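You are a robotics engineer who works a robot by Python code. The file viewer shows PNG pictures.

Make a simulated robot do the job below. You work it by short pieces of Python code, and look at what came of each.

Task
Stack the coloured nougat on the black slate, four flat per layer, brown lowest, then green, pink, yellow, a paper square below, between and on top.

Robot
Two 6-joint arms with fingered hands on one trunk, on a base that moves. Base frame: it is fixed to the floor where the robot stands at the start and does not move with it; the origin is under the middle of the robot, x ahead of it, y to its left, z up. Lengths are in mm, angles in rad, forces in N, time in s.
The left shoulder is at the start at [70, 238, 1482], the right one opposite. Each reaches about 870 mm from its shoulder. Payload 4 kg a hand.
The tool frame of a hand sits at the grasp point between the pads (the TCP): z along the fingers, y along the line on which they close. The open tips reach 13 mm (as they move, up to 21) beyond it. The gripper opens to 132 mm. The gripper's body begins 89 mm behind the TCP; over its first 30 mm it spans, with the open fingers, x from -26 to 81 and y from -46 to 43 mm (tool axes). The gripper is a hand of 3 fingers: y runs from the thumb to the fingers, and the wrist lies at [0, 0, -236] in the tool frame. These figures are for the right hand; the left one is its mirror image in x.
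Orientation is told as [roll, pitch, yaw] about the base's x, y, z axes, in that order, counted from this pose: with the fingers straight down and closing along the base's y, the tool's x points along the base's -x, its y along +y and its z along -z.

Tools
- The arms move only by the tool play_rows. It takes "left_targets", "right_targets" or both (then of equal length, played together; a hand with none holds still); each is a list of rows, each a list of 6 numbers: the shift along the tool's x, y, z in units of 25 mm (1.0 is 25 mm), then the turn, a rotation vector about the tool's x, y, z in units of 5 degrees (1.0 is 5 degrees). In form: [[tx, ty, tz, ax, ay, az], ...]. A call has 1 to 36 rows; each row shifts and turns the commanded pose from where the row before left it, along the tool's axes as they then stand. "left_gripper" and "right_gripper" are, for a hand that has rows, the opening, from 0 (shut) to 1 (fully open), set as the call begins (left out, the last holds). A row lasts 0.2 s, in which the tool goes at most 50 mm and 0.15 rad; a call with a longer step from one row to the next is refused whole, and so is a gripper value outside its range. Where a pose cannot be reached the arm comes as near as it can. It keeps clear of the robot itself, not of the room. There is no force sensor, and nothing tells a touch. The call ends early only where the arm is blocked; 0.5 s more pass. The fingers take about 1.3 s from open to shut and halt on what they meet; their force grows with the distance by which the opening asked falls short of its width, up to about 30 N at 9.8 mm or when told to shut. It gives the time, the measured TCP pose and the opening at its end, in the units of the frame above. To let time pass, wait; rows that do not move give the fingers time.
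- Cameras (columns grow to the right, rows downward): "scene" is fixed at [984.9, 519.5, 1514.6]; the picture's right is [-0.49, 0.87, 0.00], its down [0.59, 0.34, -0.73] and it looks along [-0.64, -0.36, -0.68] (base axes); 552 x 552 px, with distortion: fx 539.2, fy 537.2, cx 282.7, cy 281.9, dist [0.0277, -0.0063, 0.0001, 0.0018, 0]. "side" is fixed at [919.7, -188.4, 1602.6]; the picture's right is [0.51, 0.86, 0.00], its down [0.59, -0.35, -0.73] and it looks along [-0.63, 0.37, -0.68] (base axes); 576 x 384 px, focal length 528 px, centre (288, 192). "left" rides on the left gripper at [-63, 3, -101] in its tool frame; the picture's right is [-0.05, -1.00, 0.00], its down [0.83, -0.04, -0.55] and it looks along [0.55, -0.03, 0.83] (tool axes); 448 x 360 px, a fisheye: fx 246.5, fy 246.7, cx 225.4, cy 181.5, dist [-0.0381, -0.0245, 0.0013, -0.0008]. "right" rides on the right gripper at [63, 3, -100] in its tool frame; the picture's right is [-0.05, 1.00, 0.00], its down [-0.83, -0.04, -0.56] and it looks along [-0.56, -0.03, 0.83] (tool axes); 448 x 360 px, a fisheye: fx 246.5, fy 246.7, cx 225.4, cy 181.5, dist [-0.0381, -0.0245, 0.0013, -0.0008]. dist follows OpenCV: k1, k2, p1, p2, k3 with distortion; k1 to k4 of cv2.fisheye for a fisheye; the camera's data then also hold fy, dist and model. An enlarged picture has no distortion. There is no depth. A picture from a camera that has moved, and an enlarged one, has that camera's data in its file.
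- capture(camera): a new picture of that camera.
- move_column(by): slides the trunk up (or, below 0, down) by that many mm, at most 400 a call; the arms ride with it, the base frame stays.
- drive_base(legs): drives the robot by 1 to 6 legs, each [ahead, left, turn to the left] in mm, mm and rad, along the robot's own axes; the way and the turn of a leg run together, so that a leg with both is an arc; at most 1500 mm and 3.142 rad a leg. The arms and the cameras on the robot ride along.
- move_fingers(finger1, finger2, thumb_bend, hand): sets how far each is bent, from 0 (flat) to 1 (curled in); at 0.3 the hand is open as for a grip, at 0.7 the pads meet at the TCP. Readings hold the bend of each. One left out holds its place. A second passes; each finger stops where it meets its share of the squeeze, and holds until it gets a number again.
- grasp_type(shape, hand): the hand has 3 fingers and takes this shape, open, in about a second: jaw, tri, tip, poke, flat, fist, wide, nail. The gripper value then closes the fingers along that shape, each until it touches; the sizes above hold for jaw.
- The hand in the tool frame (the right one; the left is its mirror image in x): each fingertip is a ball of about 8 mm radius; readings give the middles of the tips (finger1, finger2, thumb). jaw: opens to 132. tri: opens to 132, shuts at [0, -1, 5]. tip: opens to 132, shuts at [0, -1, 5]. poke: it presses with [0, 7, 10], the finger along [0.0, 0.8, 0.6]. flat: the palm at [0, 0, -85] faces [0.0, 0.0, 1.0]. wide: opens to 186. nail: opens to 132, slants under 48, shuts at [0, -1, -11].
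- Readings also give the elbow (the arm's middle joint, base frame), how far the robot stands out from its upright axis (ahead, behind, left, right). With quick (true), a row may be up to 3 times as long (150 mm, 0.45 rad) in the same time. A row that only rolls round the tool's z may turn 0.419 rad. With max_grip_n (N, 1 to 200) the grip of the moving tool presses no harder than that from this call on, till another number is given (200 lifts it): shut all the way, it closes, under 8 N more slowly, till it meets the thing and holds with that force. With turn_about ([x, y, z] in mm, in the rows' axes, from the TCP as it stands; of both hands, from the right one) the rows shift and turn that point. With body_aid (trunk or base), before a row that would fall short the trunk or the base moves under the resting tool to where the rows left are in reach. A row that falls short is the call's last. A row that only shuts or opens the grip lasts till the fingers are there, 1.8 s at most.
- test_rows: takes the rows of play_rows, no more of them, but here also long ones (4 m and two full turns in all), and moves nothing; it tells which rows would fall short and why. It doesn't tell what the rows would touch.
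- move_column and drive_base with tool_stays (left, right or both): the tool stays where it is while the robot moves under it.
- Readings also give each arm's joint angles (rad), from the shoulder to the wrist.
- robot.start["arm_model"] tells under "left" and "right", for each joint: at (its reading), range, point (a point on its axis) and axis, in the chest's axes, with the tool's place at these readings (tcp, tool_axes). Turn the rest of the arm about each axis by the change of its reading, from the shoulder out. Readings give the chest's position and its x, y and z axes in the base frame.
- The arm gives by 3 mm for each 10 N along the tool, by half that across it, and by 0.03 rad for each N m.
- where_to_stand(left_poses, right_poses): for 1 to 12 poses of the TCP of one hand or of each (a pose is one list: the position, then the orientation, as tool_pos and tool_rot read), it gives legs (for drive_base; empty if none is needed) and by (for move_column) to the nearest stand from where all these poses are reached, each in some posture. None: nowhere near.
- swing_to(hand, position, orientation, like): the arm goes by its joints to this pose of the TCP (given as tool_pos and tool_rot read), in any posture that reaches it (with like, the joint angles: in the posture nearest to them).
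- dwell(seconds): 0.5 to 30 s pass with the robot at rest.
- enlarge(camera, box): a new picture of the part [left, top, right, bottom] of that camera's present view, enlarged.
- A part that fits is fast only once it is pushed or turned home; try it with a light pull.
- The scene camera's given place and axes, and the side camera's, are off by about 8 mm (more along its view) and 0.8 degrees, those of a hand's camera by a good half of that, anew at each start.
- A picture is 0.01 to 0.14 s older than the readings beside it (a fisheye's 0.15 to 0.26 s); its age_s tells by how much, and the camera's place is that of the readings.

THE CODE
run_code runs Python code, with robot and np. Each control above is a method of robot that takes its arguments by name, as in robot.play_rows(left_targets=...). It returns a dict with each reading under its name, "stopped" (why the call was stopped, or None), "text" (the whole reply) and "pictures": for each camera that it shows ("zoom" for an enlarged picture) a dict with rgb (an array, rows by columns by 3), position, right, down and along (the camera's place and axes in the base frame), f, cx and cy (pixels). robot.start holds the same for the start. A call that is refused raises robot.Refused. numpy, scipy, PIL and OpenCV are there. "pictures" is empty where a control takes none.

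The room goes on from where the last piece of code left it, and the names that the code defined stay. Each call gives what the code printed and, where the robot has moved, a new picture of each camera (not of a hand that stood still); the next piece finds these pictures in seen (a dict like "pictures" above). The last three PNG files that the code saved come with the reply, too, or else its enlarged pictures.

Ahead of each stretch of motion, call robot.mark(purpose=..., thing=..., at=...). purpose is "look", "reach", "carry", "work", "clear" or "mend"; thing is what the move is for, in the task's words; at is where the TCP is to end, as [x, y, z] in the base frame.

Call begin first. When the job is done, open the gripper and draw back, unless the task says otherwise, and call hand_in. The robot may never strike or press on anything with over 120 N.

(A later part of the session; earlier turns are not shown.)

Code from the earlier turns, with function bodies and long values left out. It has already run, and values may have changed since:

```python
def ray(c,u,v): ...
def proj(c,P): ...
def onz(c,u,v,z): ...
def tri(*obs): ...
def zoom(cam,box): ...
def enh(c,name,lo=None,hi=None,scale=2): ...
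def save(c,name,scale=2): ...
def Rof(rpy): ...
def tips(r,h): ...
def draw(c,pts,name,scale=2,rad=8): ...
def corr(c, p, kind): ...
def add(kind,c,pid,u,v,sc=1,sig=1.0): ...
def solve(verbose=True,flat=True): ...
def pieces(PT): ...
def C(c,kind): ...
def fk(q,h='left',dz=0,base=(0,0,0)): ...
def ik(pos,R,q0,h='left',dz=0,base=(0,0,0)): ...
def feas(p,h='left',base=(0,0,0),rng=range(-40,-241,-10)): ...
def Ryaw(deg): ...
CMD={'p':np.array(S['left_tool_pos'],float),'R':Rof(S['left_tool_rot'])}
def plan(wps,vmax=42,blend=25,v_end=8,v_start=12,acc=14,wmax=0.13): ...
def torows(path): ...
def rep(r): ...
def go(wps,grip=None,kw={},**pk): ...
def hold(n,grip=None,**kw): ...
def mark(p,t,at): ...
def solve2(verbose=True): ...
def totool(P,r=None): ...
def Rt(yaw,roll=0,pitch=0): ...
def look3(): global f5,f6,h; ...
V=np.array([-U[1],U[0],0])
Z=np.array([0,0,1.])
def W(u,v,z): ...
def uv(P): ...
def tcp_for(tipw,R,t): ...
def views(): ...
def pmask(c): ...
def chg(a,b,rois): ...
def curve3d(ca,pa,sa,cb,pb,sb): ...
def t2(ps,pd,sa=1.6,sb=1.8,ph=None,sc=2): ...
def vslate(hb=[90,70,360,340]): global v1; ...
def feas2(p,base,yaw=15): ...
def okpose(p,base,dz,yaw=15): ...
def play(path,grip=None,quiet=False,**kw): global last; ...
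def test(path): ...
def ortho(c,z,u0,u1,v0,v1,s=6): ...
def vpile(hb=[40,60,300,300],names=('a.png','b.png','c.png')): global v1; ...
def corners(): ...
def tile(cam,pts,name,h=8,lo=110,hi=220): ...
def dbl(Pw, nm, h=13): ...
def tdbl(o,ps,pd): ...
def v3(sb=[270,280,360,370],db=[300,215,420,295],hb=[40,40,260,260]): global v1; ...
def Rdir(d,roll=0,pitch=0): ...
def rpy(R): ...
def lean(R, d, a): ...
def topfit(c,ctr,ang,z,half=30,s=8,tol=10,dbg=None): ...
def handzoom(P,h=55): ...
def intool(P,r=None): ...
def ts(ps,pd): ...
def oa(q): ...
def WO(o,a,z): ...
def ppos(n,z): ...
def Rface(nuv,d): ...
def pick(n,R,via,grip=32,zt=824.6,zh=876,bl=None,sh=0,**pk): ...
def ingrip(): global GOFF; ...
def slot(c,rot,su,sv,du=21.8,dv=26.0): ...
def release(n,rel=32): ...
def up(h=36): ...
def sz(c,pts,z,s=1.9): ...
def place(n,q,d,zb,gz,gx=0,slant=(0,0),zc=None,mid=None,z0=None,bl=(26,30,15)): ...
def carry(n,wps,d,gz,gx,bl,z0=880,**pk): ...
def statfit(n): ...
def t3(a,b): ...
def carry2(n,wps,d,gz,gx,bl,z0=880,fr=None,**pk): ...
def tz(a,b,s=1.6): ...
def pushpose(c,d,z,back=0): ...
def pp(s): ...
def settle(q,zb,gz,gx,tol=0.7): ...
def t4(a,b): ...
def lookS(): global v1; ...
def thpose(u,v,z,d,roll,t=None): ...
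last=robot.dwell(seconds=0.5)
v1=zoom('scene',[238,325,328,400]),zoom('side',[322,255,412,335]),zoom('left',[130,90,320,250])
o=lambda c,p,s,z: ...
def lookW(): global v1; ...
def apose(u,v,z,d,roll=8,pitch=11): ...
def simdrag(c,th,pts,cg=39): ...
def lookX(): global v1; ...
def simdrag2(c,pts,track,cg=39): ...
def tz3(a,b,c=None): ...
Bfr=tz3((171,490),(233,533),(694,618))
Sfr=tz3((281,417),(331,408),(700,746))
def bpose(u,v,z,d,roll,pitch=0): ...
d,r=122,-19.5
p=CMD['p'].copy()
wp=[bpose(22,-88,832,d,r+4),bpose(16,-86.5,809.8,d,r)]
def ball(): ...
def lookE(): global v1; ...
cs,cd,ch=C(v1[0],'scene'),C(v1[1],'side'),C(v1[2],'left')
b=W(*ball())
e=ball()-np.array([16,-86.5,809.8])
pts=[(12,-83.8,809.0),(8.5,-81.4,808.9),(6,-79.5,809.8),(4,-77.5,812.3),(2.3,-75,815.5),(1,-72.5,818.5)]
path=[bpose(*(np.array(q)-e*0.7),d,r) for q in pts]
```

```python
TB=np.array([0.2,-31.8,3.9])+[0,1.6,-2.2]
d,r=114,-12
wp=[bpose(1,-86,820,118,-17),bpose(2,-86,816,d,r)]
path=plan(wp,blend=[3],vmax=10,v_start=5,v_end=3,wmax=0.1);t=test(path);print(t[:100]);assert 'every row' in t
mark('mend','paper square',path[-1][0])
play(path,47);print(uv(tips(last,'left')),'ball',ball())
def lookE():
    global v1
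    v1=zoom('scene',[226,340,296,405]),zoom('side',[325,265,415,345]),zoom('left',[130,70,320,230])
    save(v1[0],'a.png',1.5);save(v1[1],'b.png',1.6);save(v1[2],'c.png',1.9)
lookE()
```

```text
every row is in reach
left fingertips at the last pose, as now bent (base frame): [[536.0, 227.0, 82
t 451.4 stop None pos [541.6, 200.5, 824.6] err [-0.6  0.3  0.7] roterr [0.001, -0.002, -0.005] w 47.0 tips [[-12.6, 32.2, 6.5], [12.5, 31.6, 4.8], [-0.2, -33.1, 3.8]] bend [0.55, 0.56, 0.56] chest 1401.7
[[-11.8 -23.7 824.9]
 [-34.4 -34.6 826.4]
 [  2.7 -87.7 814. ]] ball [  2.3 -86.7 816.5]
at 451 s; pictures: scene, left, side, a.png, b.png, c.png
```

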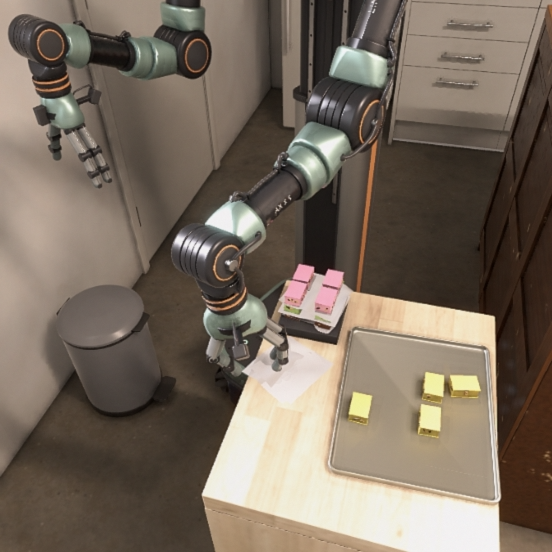

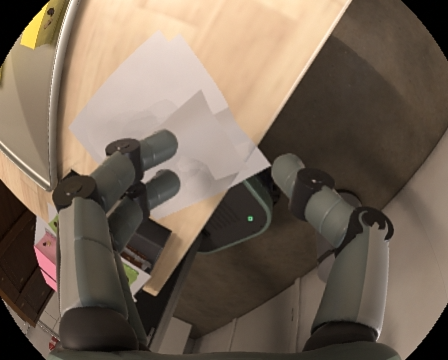

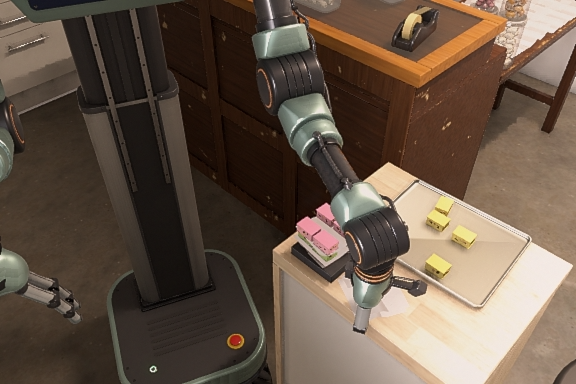

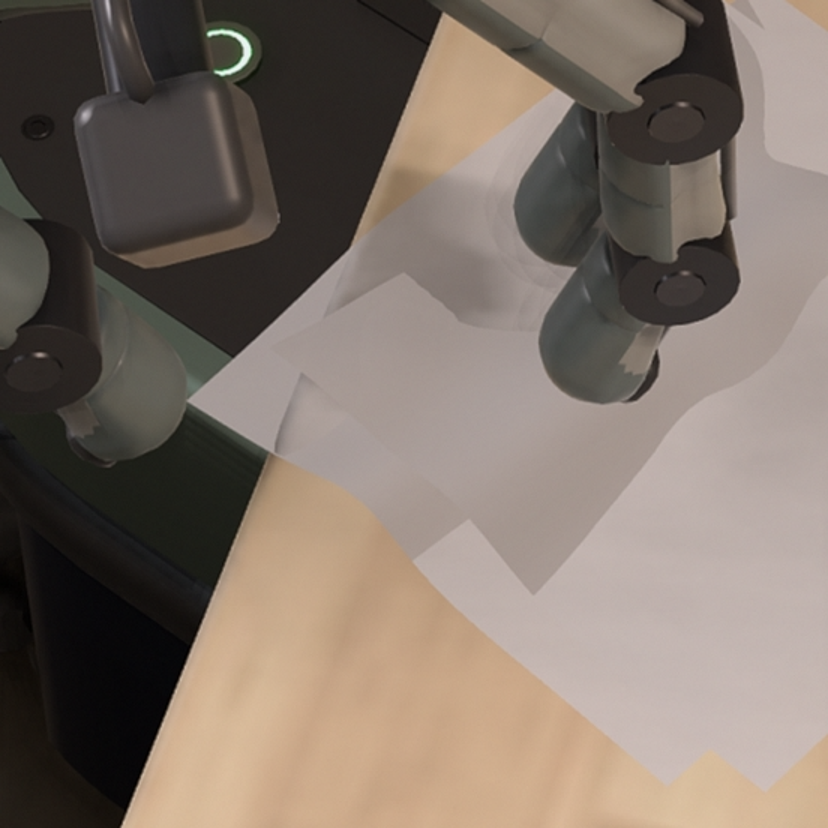

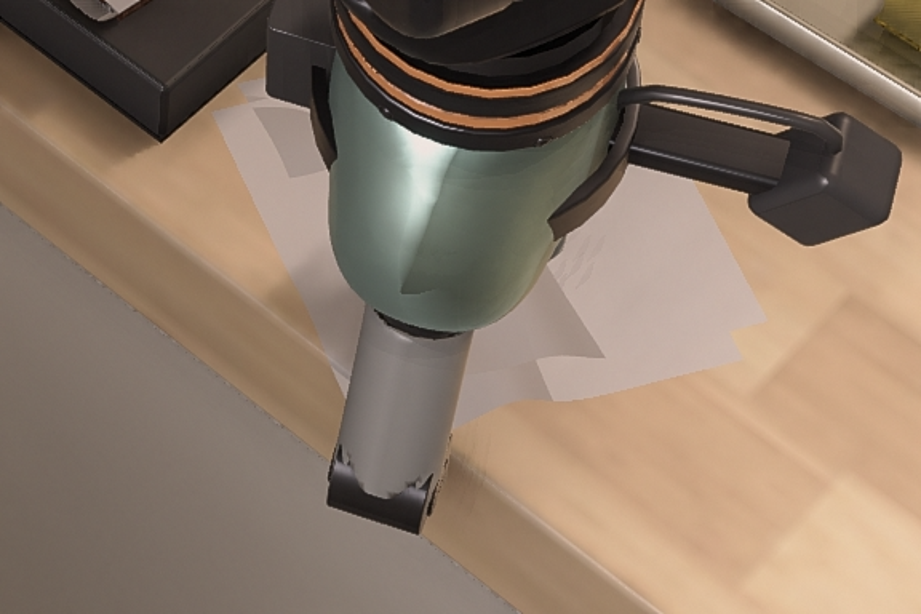

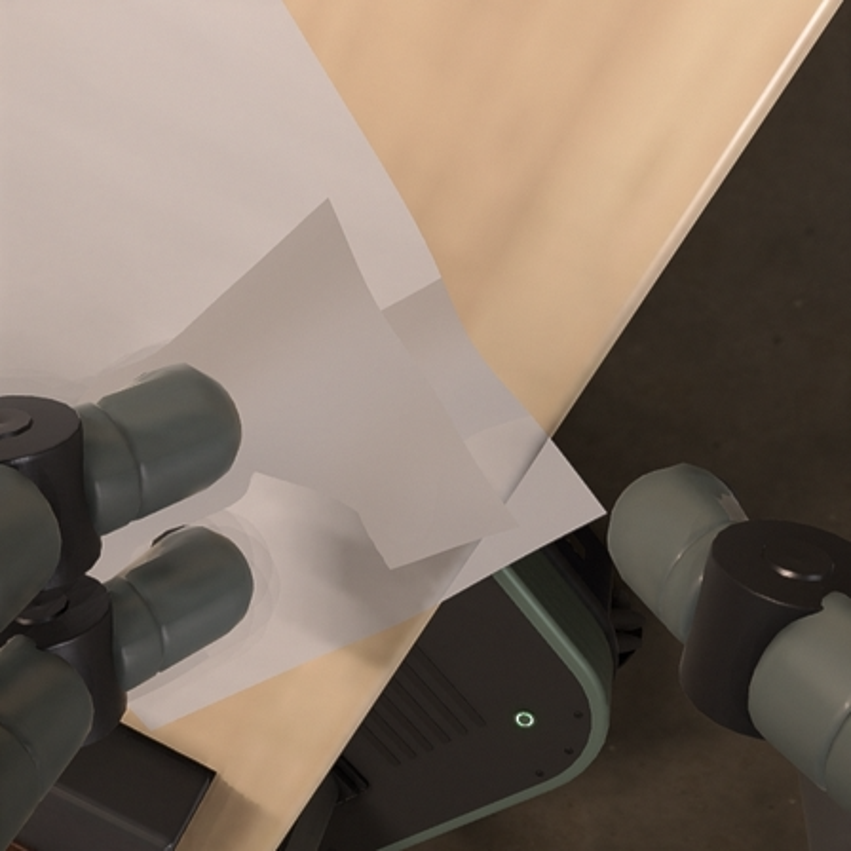

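```python
cs,cd,ch=C(v1[0],'scene'),C(v1[1],'side'),C(v1[2],'left')
print('B fr',o(cs,(187,401),1.5,801.6),o(ch,(607,513),1.9,801.6));t2((187,401),None,1.5,1.6,(607,513),1.9)
print('S fr');t2((270,346),None,1.5,1.6,(517,523),1.9)
for z in (812,814,816): print(z,o(cs,(270,346),1.5,z),o(ch,(517,523),1.9,z))
print('B fl',o(cs,(668,785),1.5,801.7),'S fl',o(cs,(765,792),1.5,802.3),'B nr',o(cd,(213,111),1.6,802),'S nr',o(cd,(240,83),1.6,803))
print('S right pt',o(cs,(404,273),1.5,807.5),'S far pt');t3((534,596),(605,358))
```

```text
B fr [-8.4, -82.7, 801.6] [-5.5, -81.1, 801.6]
[  1.3 -78.  815.3] [np.float64(0.4), np.float64(0.4)]
S fr
[  4.1 -64.8 834.8] [np.float64(0.3), np.float64(0.3)]
812 [-12.7, -71.5, 812.0] [-8.4, -69.0, 812.0]
814 [-11.2, -70.9, 814.0] [-7.3, -68.7, 814.0]
816 [-9.8, -70.3, 816.0] [-6.2, -68.3, 816.0]
B fl [34.5, -2.6, 801.7] S fl [32.7, 9.9, 802.3] B nr [-99.0, -35.4, 802.0] S nr [-99.4, -24.9, 803.0]
S right pt [-32.7, -58.9, 807.5] S far pt
[ 12.5 -27.  804.6] [np.float64(0.0), np.float64(0.0)]
at 451 s; pictures: none, as the robot has not moved
```

```python
TB=np.array(last['left_fingertips'][2])+[0,1.6,-2.2]
d,r=108,-8.7
path=plan([bpose(-6.5,-85.5,815.5,d,r-2),bpose(-6.5,-85.5,808.3,d,r)],blend=[3],vmax=7,v_start=4,v_end=2,wmax=0.1);t=test(path);assert 'every row' in t,t
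mark('work','paper square',path[-1][0])
play(path,quiet=True);b=ball();print(uv(tips(last,'left')),'ball',b)
if abs(b[2]-807.6)>0.7:
    play([(CMD['p']+Z*(807.6-b[2]),CMD['R'])],quiet=True);print(uv(tips(last,'left')),'ball',ball())
last=robot.move_fingers(finger1=.645,finger2=.645,hand='left');print(last['left_bend'],uv(tips(last,'left')),'ball',ball())
lookE()
```

```text
[[-14.5 -21.8 814.7]
 [-38.1 -30.3 816.3]
 [ -6.5 -87.4 807.6]] ball [ -6.8 -86.2 810. ]
[[-14.1 -21.3 811. ]
 [-37.7 -29.7 812.6]
 [ -6.  -86.9 803.9]] ball [ -6.4 -85.7 806.3]
[0.63, 0.63, 0.56] [[-10.8 -33.7 810.5]
 [-34.  -41.8 811.4]
 [ -6.  -87.  804.3]] ball [ -6.4 -85.8 806.7]
at 454 s; pictures: scene, left, side, a.png, b.png, c.png
```

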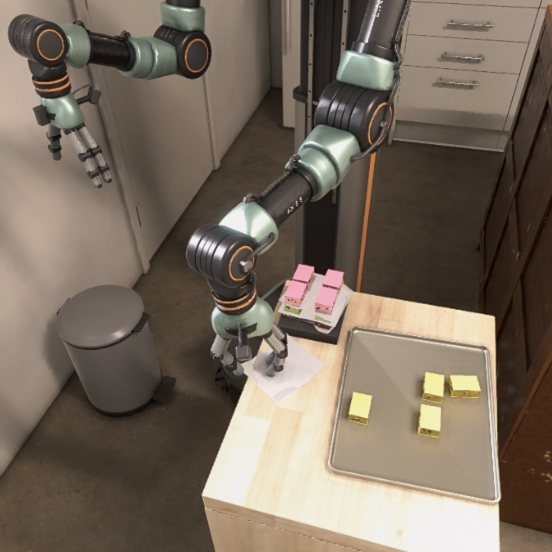

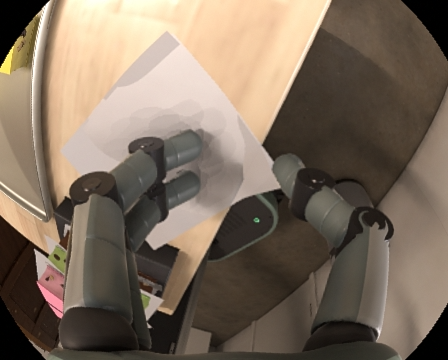

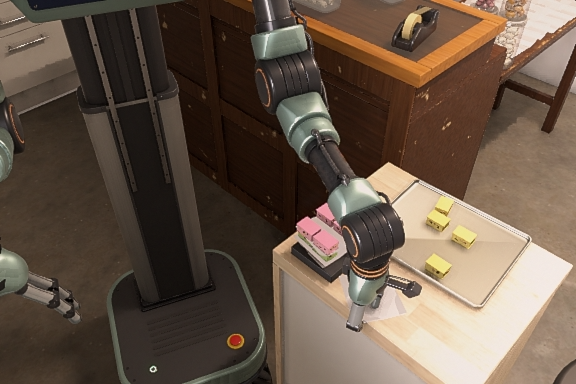

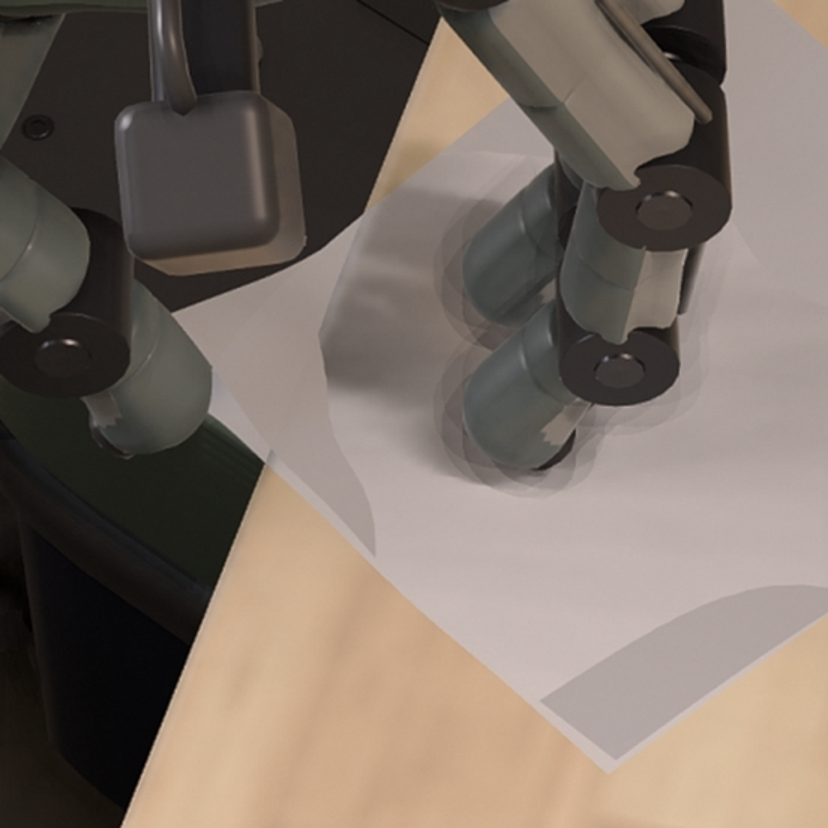

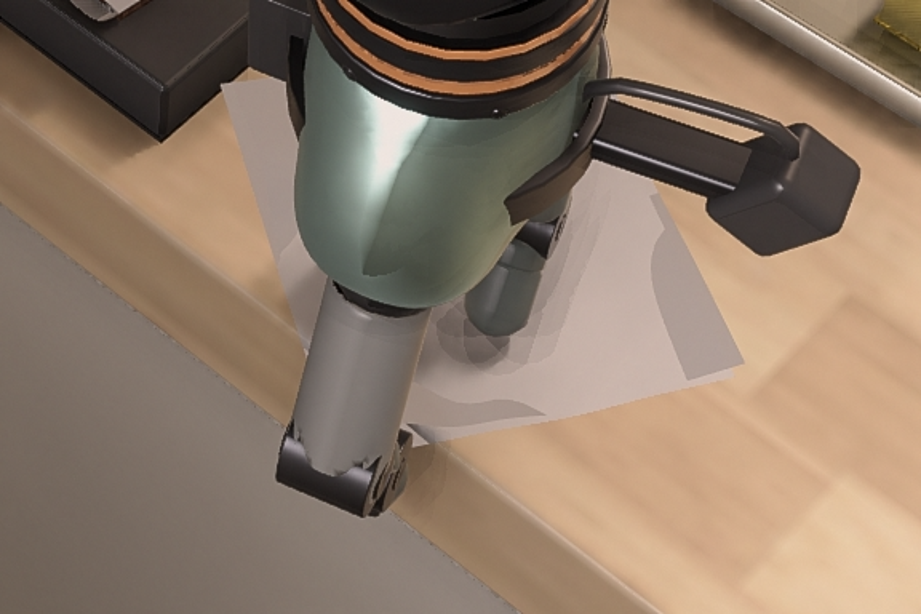

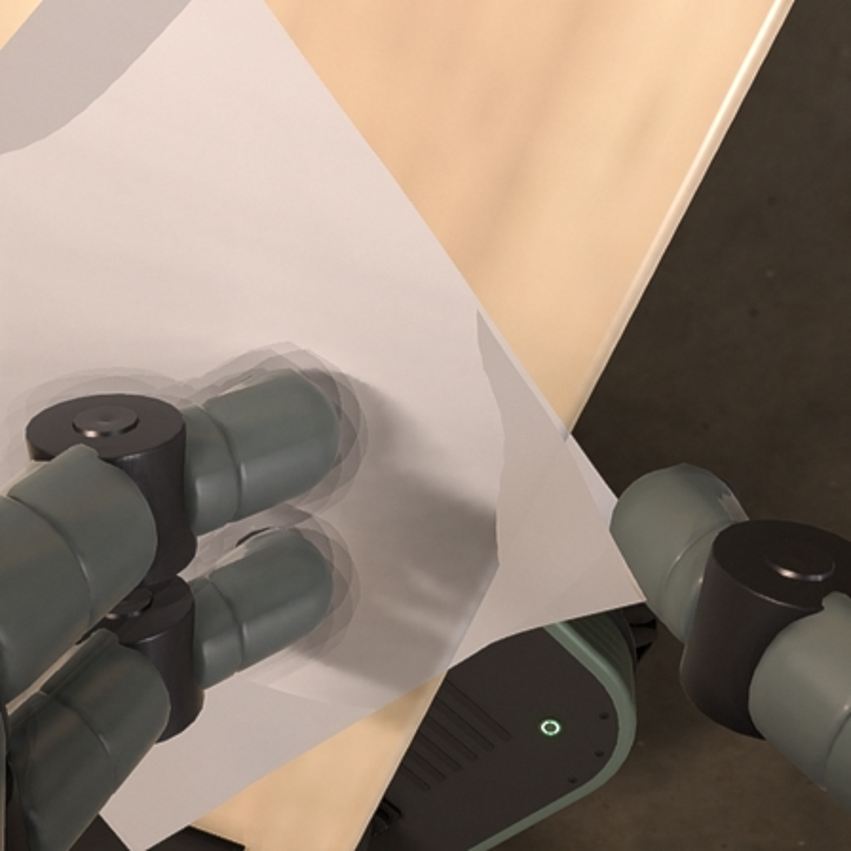

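```python
z1=zoom('scene',[230,356,260,384]);enh(z1,'a.png',40,190,1.6);z3=zoom('left',[240,140,310,205]);enh(z3,'c.png',40,200,1.9)
z2=zoom('side',[345,300,385,340]);enh(z2,'b.png',40,190,1.6)
cs,cd,ch=C(v1[0],'scene'),C(v1[1],'side'),C(v1[2],'left')
print('fl');t3((616,759),(745,364));print(o(cs,(609,773),1.5,801.7),o(cd,(220,85),1.6,802))
for z in (804,808,812): print(z,o(cs,(172,313),1.5,z),o(ch,(645,601),1.9,z))
```

```text
fl
[ 37.5  -8.7 809.2] [np.float64(0.2), np.float64(0.2)]
[34.7, -10.5, 801.7] [-102.9, -28.2, 802.0]
804 [-20.5, -88.8, 804.0] [-18.2, -89.2, 804.0]
808 [-17.6, -87.5, 808.0] [-15.8, -87.7, 808.0]
812 [-14.7, -86.2, 812.0] [-13.5, -86.3, 812.0]
at 454 s; pictures: a.png, c.png, b.png
```

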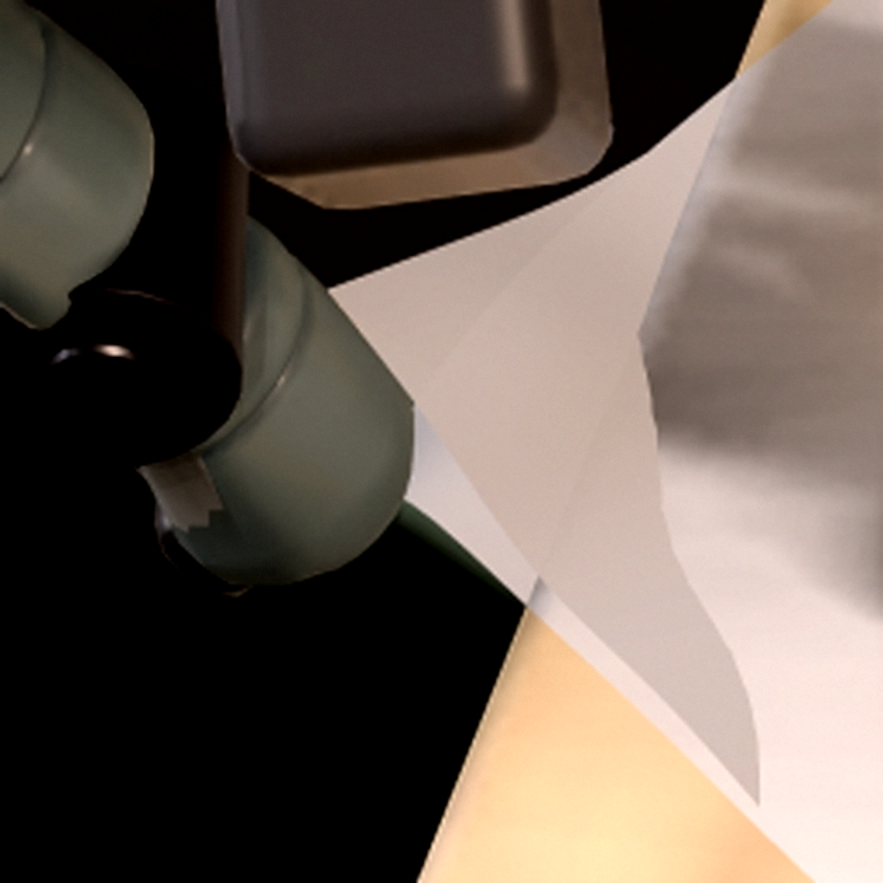

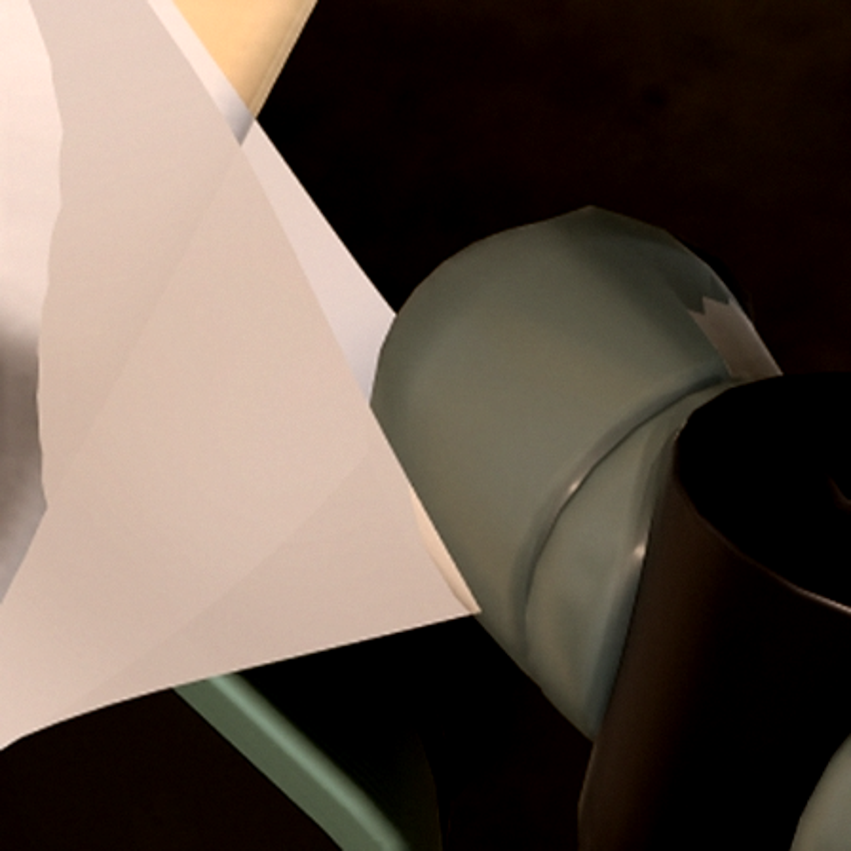

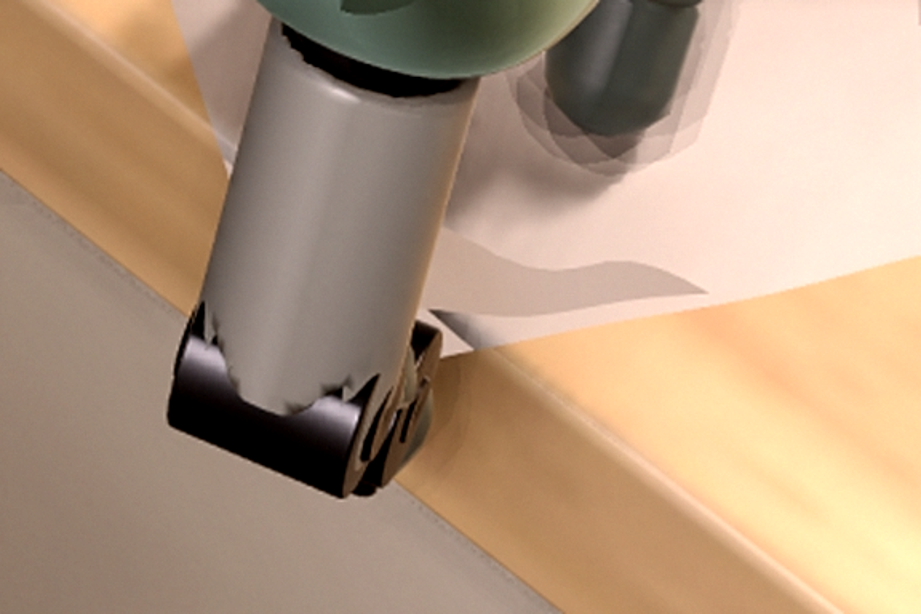

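```python
e=ball()-uv(CMD['p']+CMD['R']@TB);print('err',e)
q=np.array([-6.4,-85.8,806.3])-e
path=[bpose(*q,108,-10.6,-2)];assert 'every row' in test(path)
play(path,quiet=True);print(uv(tips(last,'left')),'ball',ball())
last=robot.move_fingers(finger1=.66,finger2=.70,hand='left');print(last['left_bend'],uv(tips(last,'left')),'ball',ball())
lookE()
```

```text
err [ 0.1 -0.3  0.8]
[[-10.4 -35.3 811. ]
 [-34.1 -41.8 811. ]
 [ -5.9 -86.7 802.6]] ball [ -6.3 -85.6 805.1]
[0.66, 0.68, 0.56] [[-10.2 -39.2 811.1]
 [-31.8 -48.8 808.4]
 [ -6.4 -87.  802.7]] ball [ -6.9 -86.  805.2]
at 457 s; pictures: scene, left, side, a.png, b.png, c.png
```

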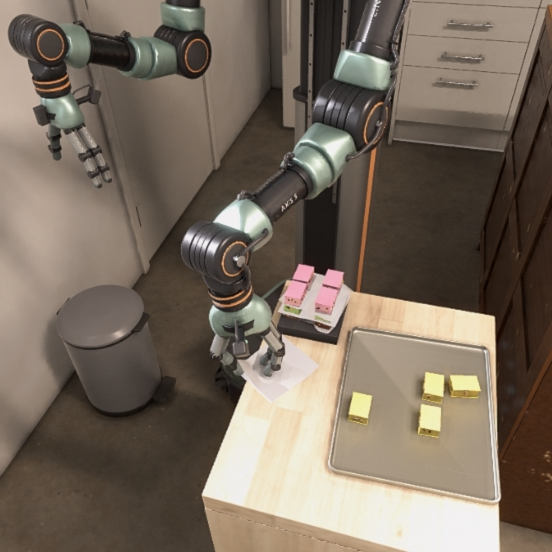

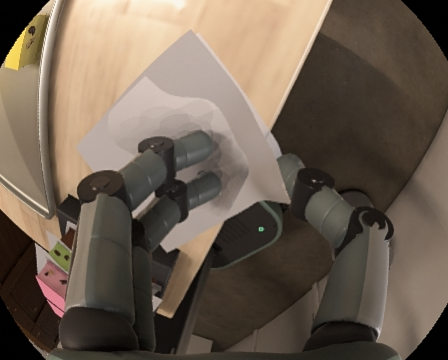

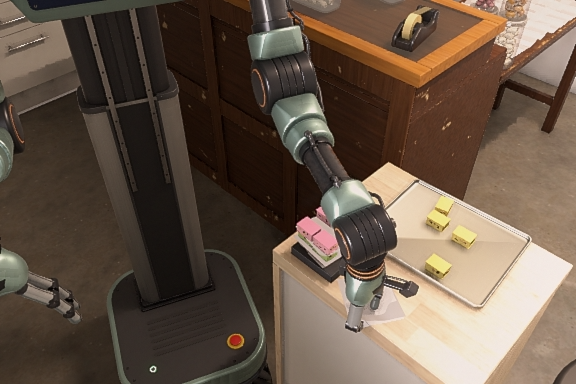

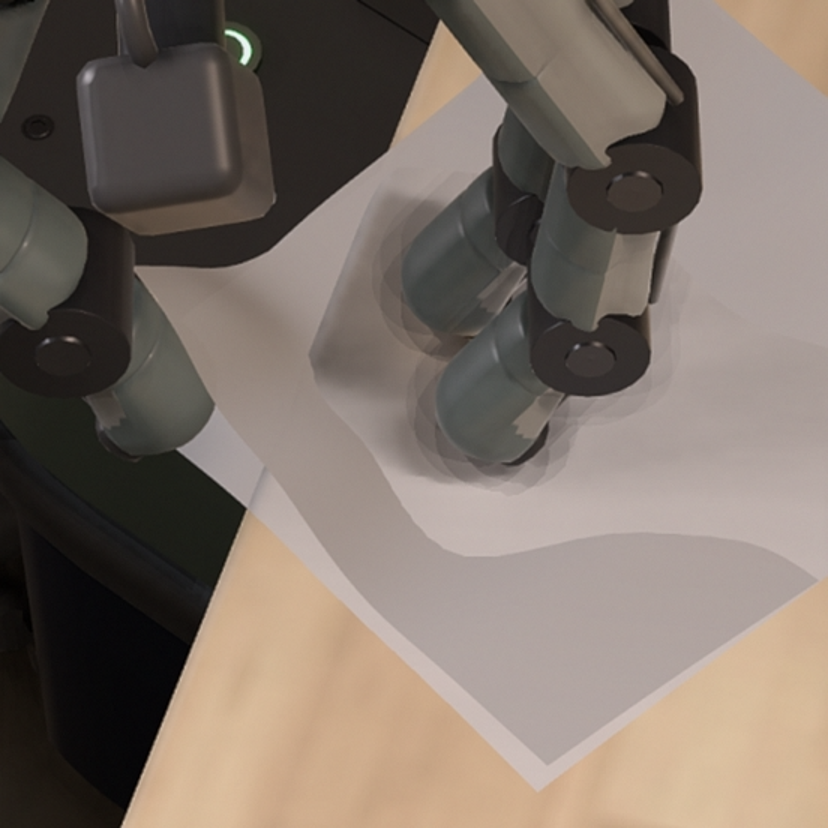

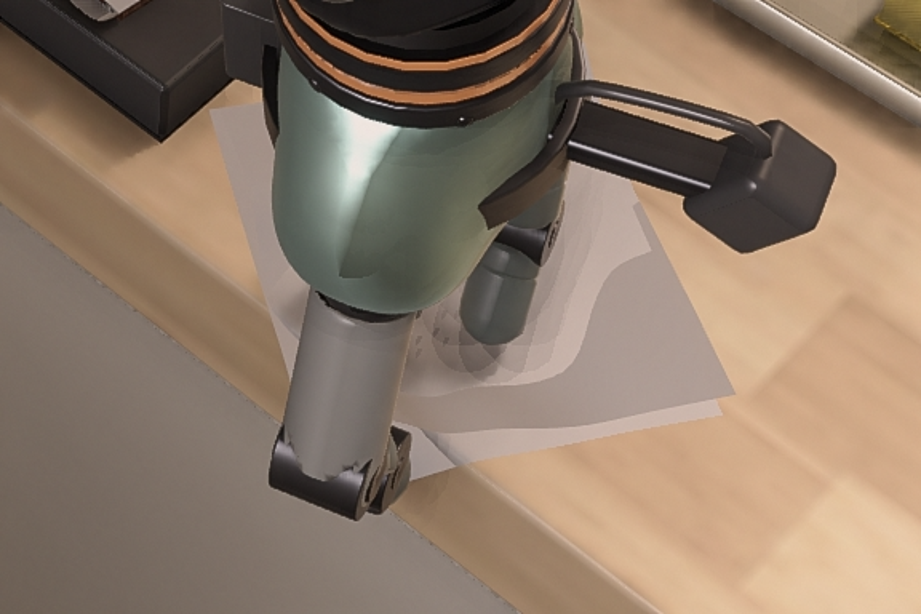

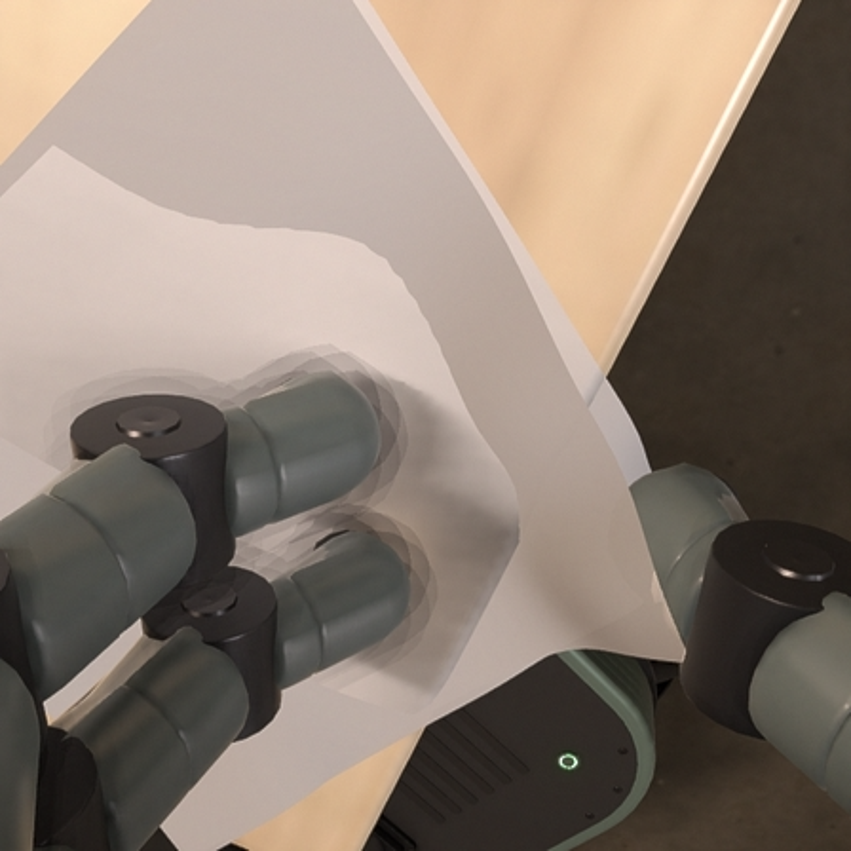

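```python
FT=np.array(last['left_fingertips']);FM=FT[:2].mean(0)
pm=CMD['p']+CMD['R']@FM
R=Rdir(108,-2.5,-1);tg=pm+Z*2.8-R@FM
print(uv(tg+FT@R.T))
path=plan([(tg,R)],vmax=3,v_start=2,v_end=2,wmax=0.05);assert 'every row' in test(path)
play(path,quiet=True);print(uv(tips(last,'left')),'ball',ball())
assert ball()[2]>812.5
last=robot.move_fingers(finger1=.69,finger2=.70,thumb_bend=.65,hand='left');print(last['left_bend'],uv(tips(last,'left')),'ball',ball())
lookE()
```

```text
[[ -9.9 -38.6 813.8]
 [-31.5 -48.5 811.9]
 [ -6.1 -87.1 812.3]]
[[-11.6 -39.  812.5]
 [-32.3 -51.8 811. ]
 [ -7.8 -87.6 810.9]] ball [ -8.3 -86.2 813.2]
[0.69, 0.7, 0.64] [[ -9.2 -42.7 812.8]
 [-31.2 -51.8 812.1]
 [-11.6 -74.3 812.6]] ball [-12.1 -72.9 814.9]
at 459 s; pictures: scene, left, side, a.png, b.png, c.png
```

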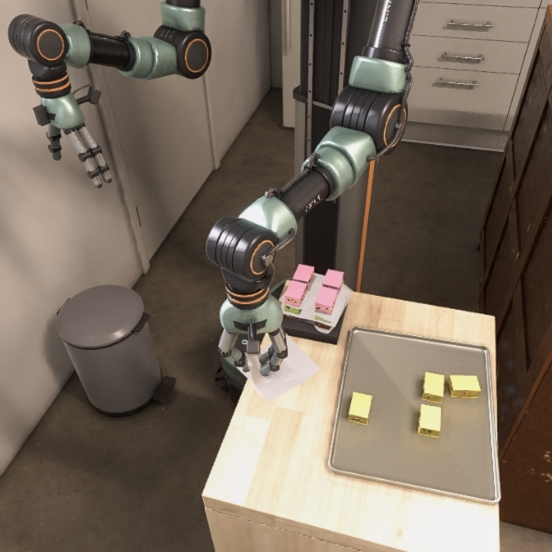

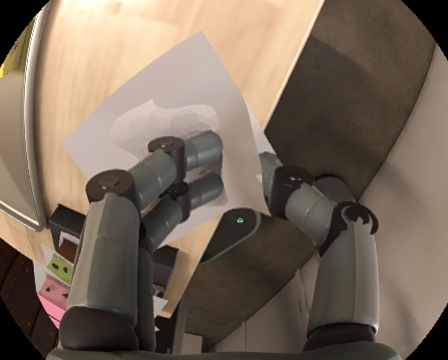

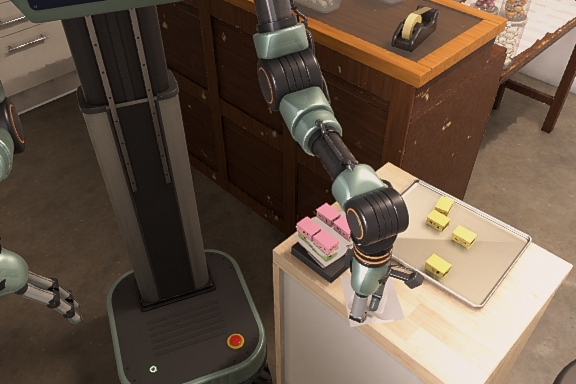

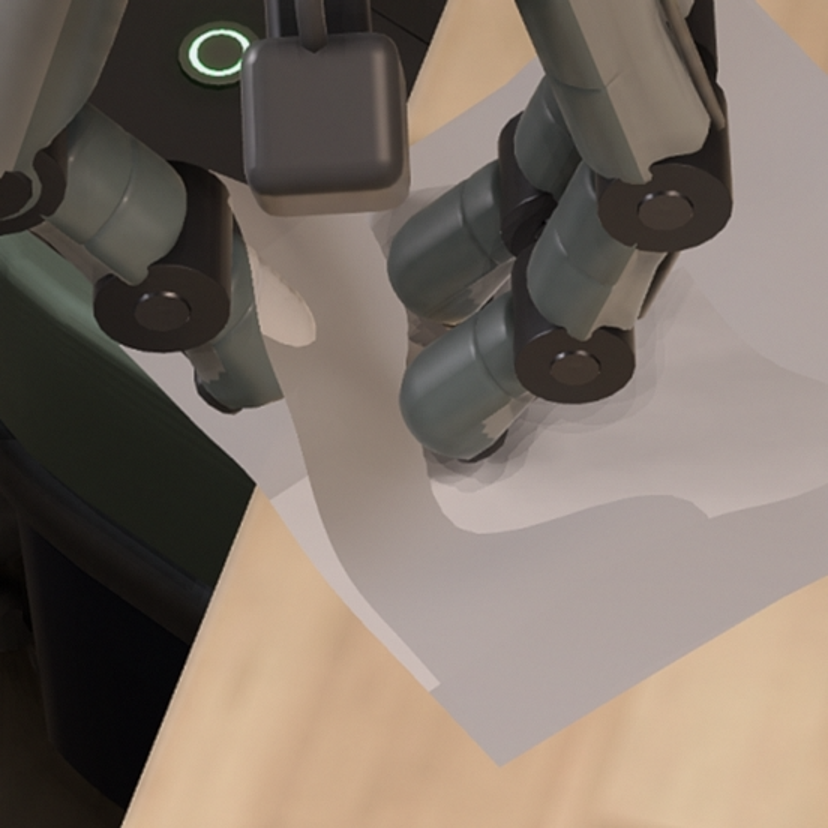

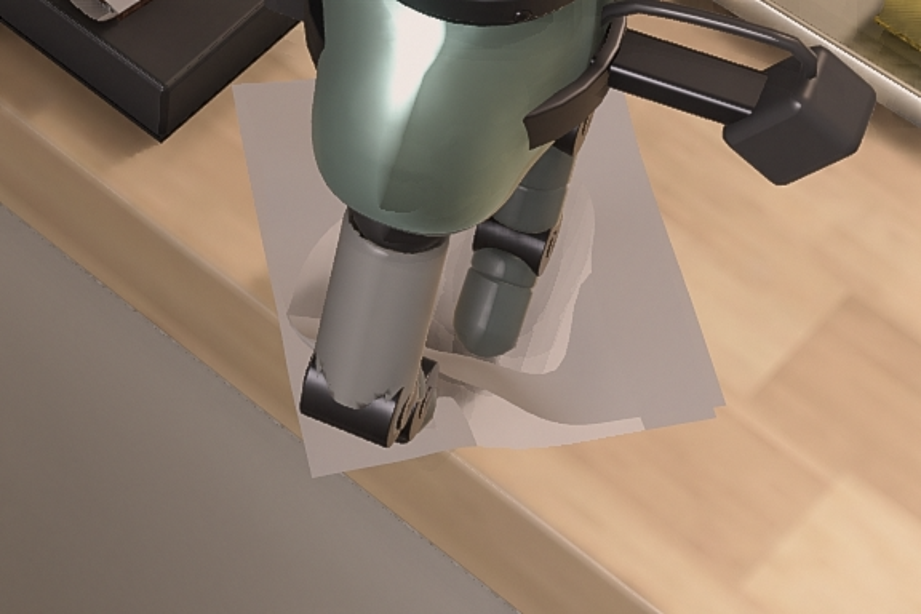

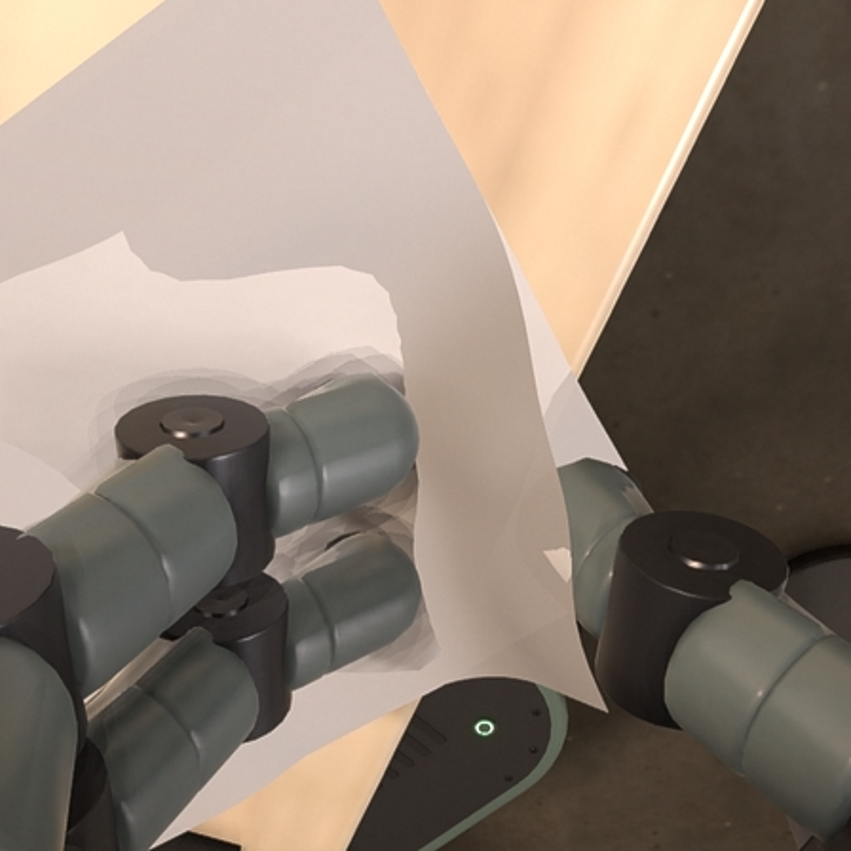

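```python
mark('reach','paper square',CMD['p'])
last=robot.move_fingers(finger1=.755,finger2=.755,thumb_bend=.685,hand='left');print(last['left_bend'],last['left_fingertips'])
last=robot.dwell(seconds=0.6);print(last['left_bend'],last['left_fingertips'],uv(tips(last,'left')))
lookE()
```

```text
[0.74, 0.74, 0.68] [[-12.6, -0.7, 0.2], [12.3, 0.5, -0.1], [-0.1, -13.5, 4.4]]
[0.75, 0.75, 0.68] [[-11.7, -0.3, -0.6], [11.2, 0.1, -0.5], [-0.1, -13.5, 4.4]] [[ -5.8 -53.1 818. ]
 [-27.8 -59.8 817.5]
 [-12.8 -69.  812.2]]
at 461 s; pictures: scene, left, side, a.png, b.png, c.png
```

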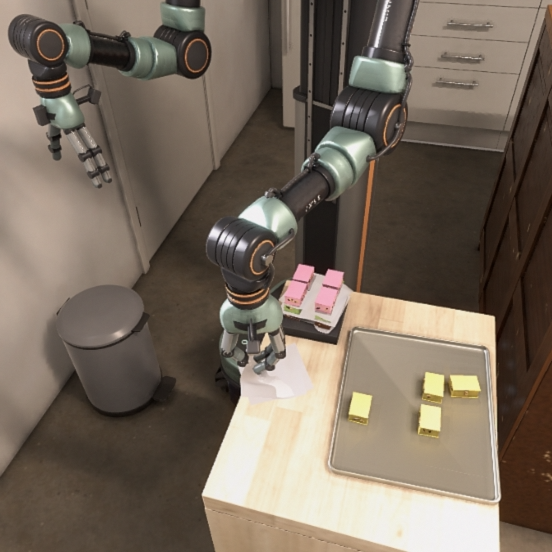

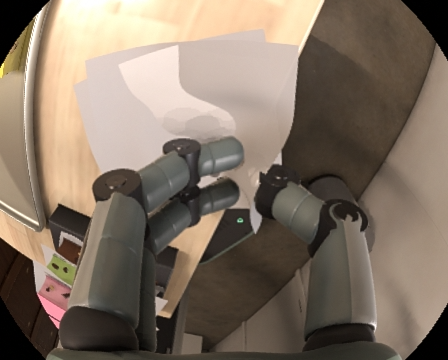

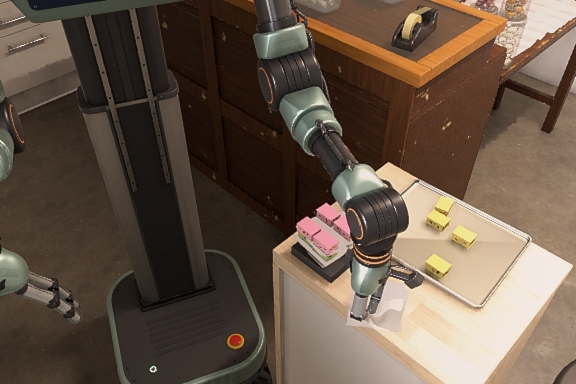

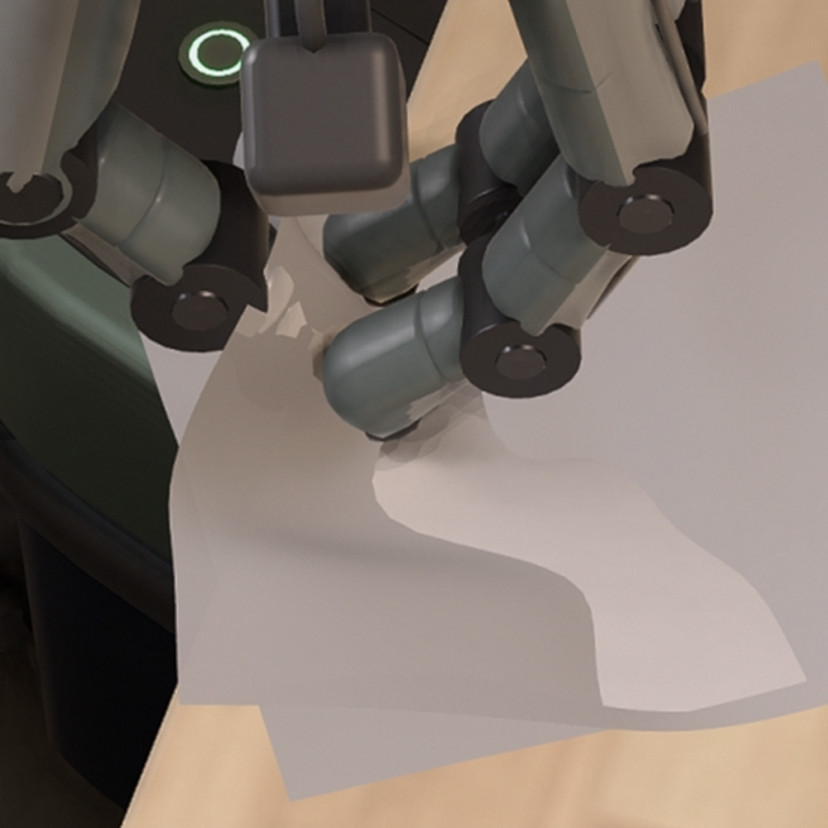

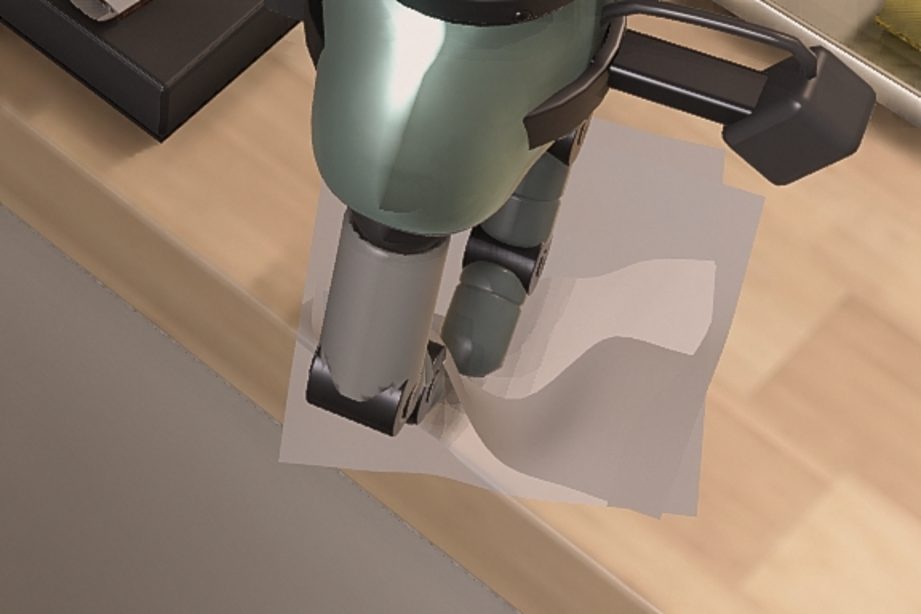

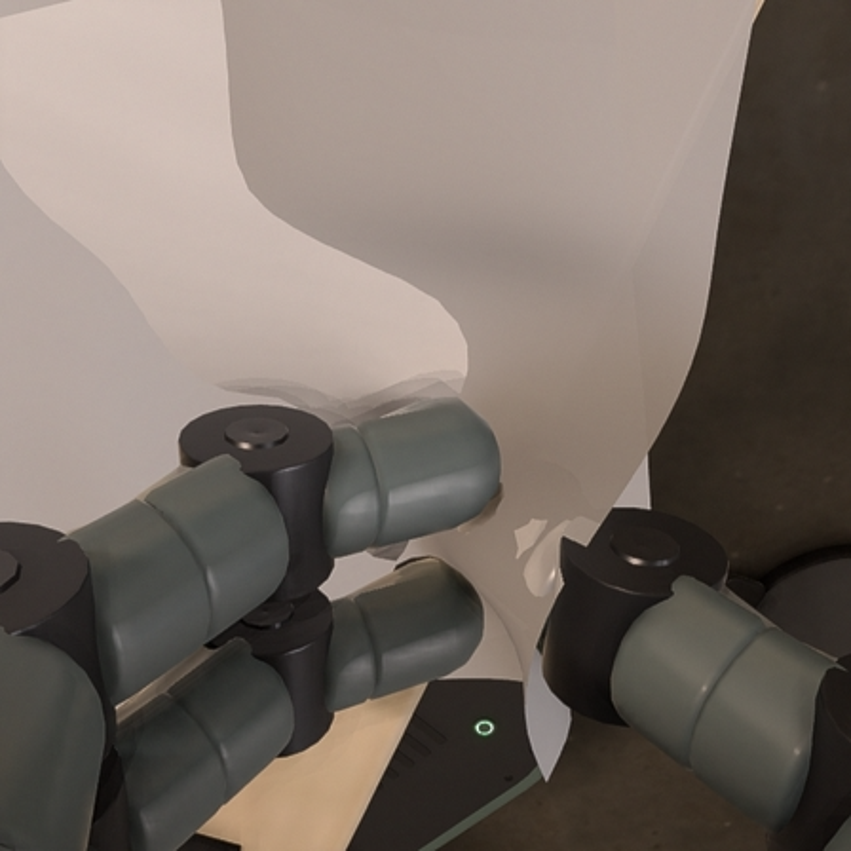

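```python
cs,cd,ch=C(v1[0],'scene'),C(v1[1],'side'),C(v1[2],'left')
print('B fr',o(cd,(278,461),1.6,801.5),'B fl');t3((290,801),(697,516));print('B nl',o(cd,(724,151),1.6,805),'S fl');t3((180,704),(662,519));print('S nl',o(cd,(765,198),1.6,808))
p=CMD['p'].copy()
path=plan([(p+Z*12+V*3,Rdir(108,-6,-1)),(p+Z*30+V*12,Rdir(108,-14,0))],blend=[6],vmax=8,v_start=3,v_end=3,acc=3,wmax=0.05);assert 'every row' in test(path)
mark('carry','paper square',path[-1][0])
play(path);last=robot.dwell(seconds=0.5)
def lookF():
    global v1
    v1=zoom('scene',[215,310,335,420]),zoom('side',[315,245,445,355]),zoom('left',[60,10,340,260])
    save(v1[0],'a.png',1.5);save(v1[1],'b.png',1.6);save(v1[2],'c.png',1.9)
lookF()
```

```text
B fr [-24.5, -99.2, 801.5] B fl
[ 52.8 -47.7 807.2] [np.float64(0.0), np.float64(0.0)]
B nl [-2.4, 40.2, 805.0] S fl
[ 51.3 -62.1 821.1] [np.float64(0.1), np.float64(0.1)]
S nl [13.6, 33.6, 808.0]
t 462.4 stop None pos [530.6, 214.2, 848.3] err [-1.   0.9  0.7] roterr [-0.0, -0.004, -0.004] w 2.9 tips [[-11.7, -0.3, -0.6], [11.2, 0.1, -0.5], [-0.1, -13.5, 4.4]] bend [0.75, 0.75, 0.68] chest 1401.5
at 463 s; pictures: scene, left, side, a.png, b.png, c.png
```

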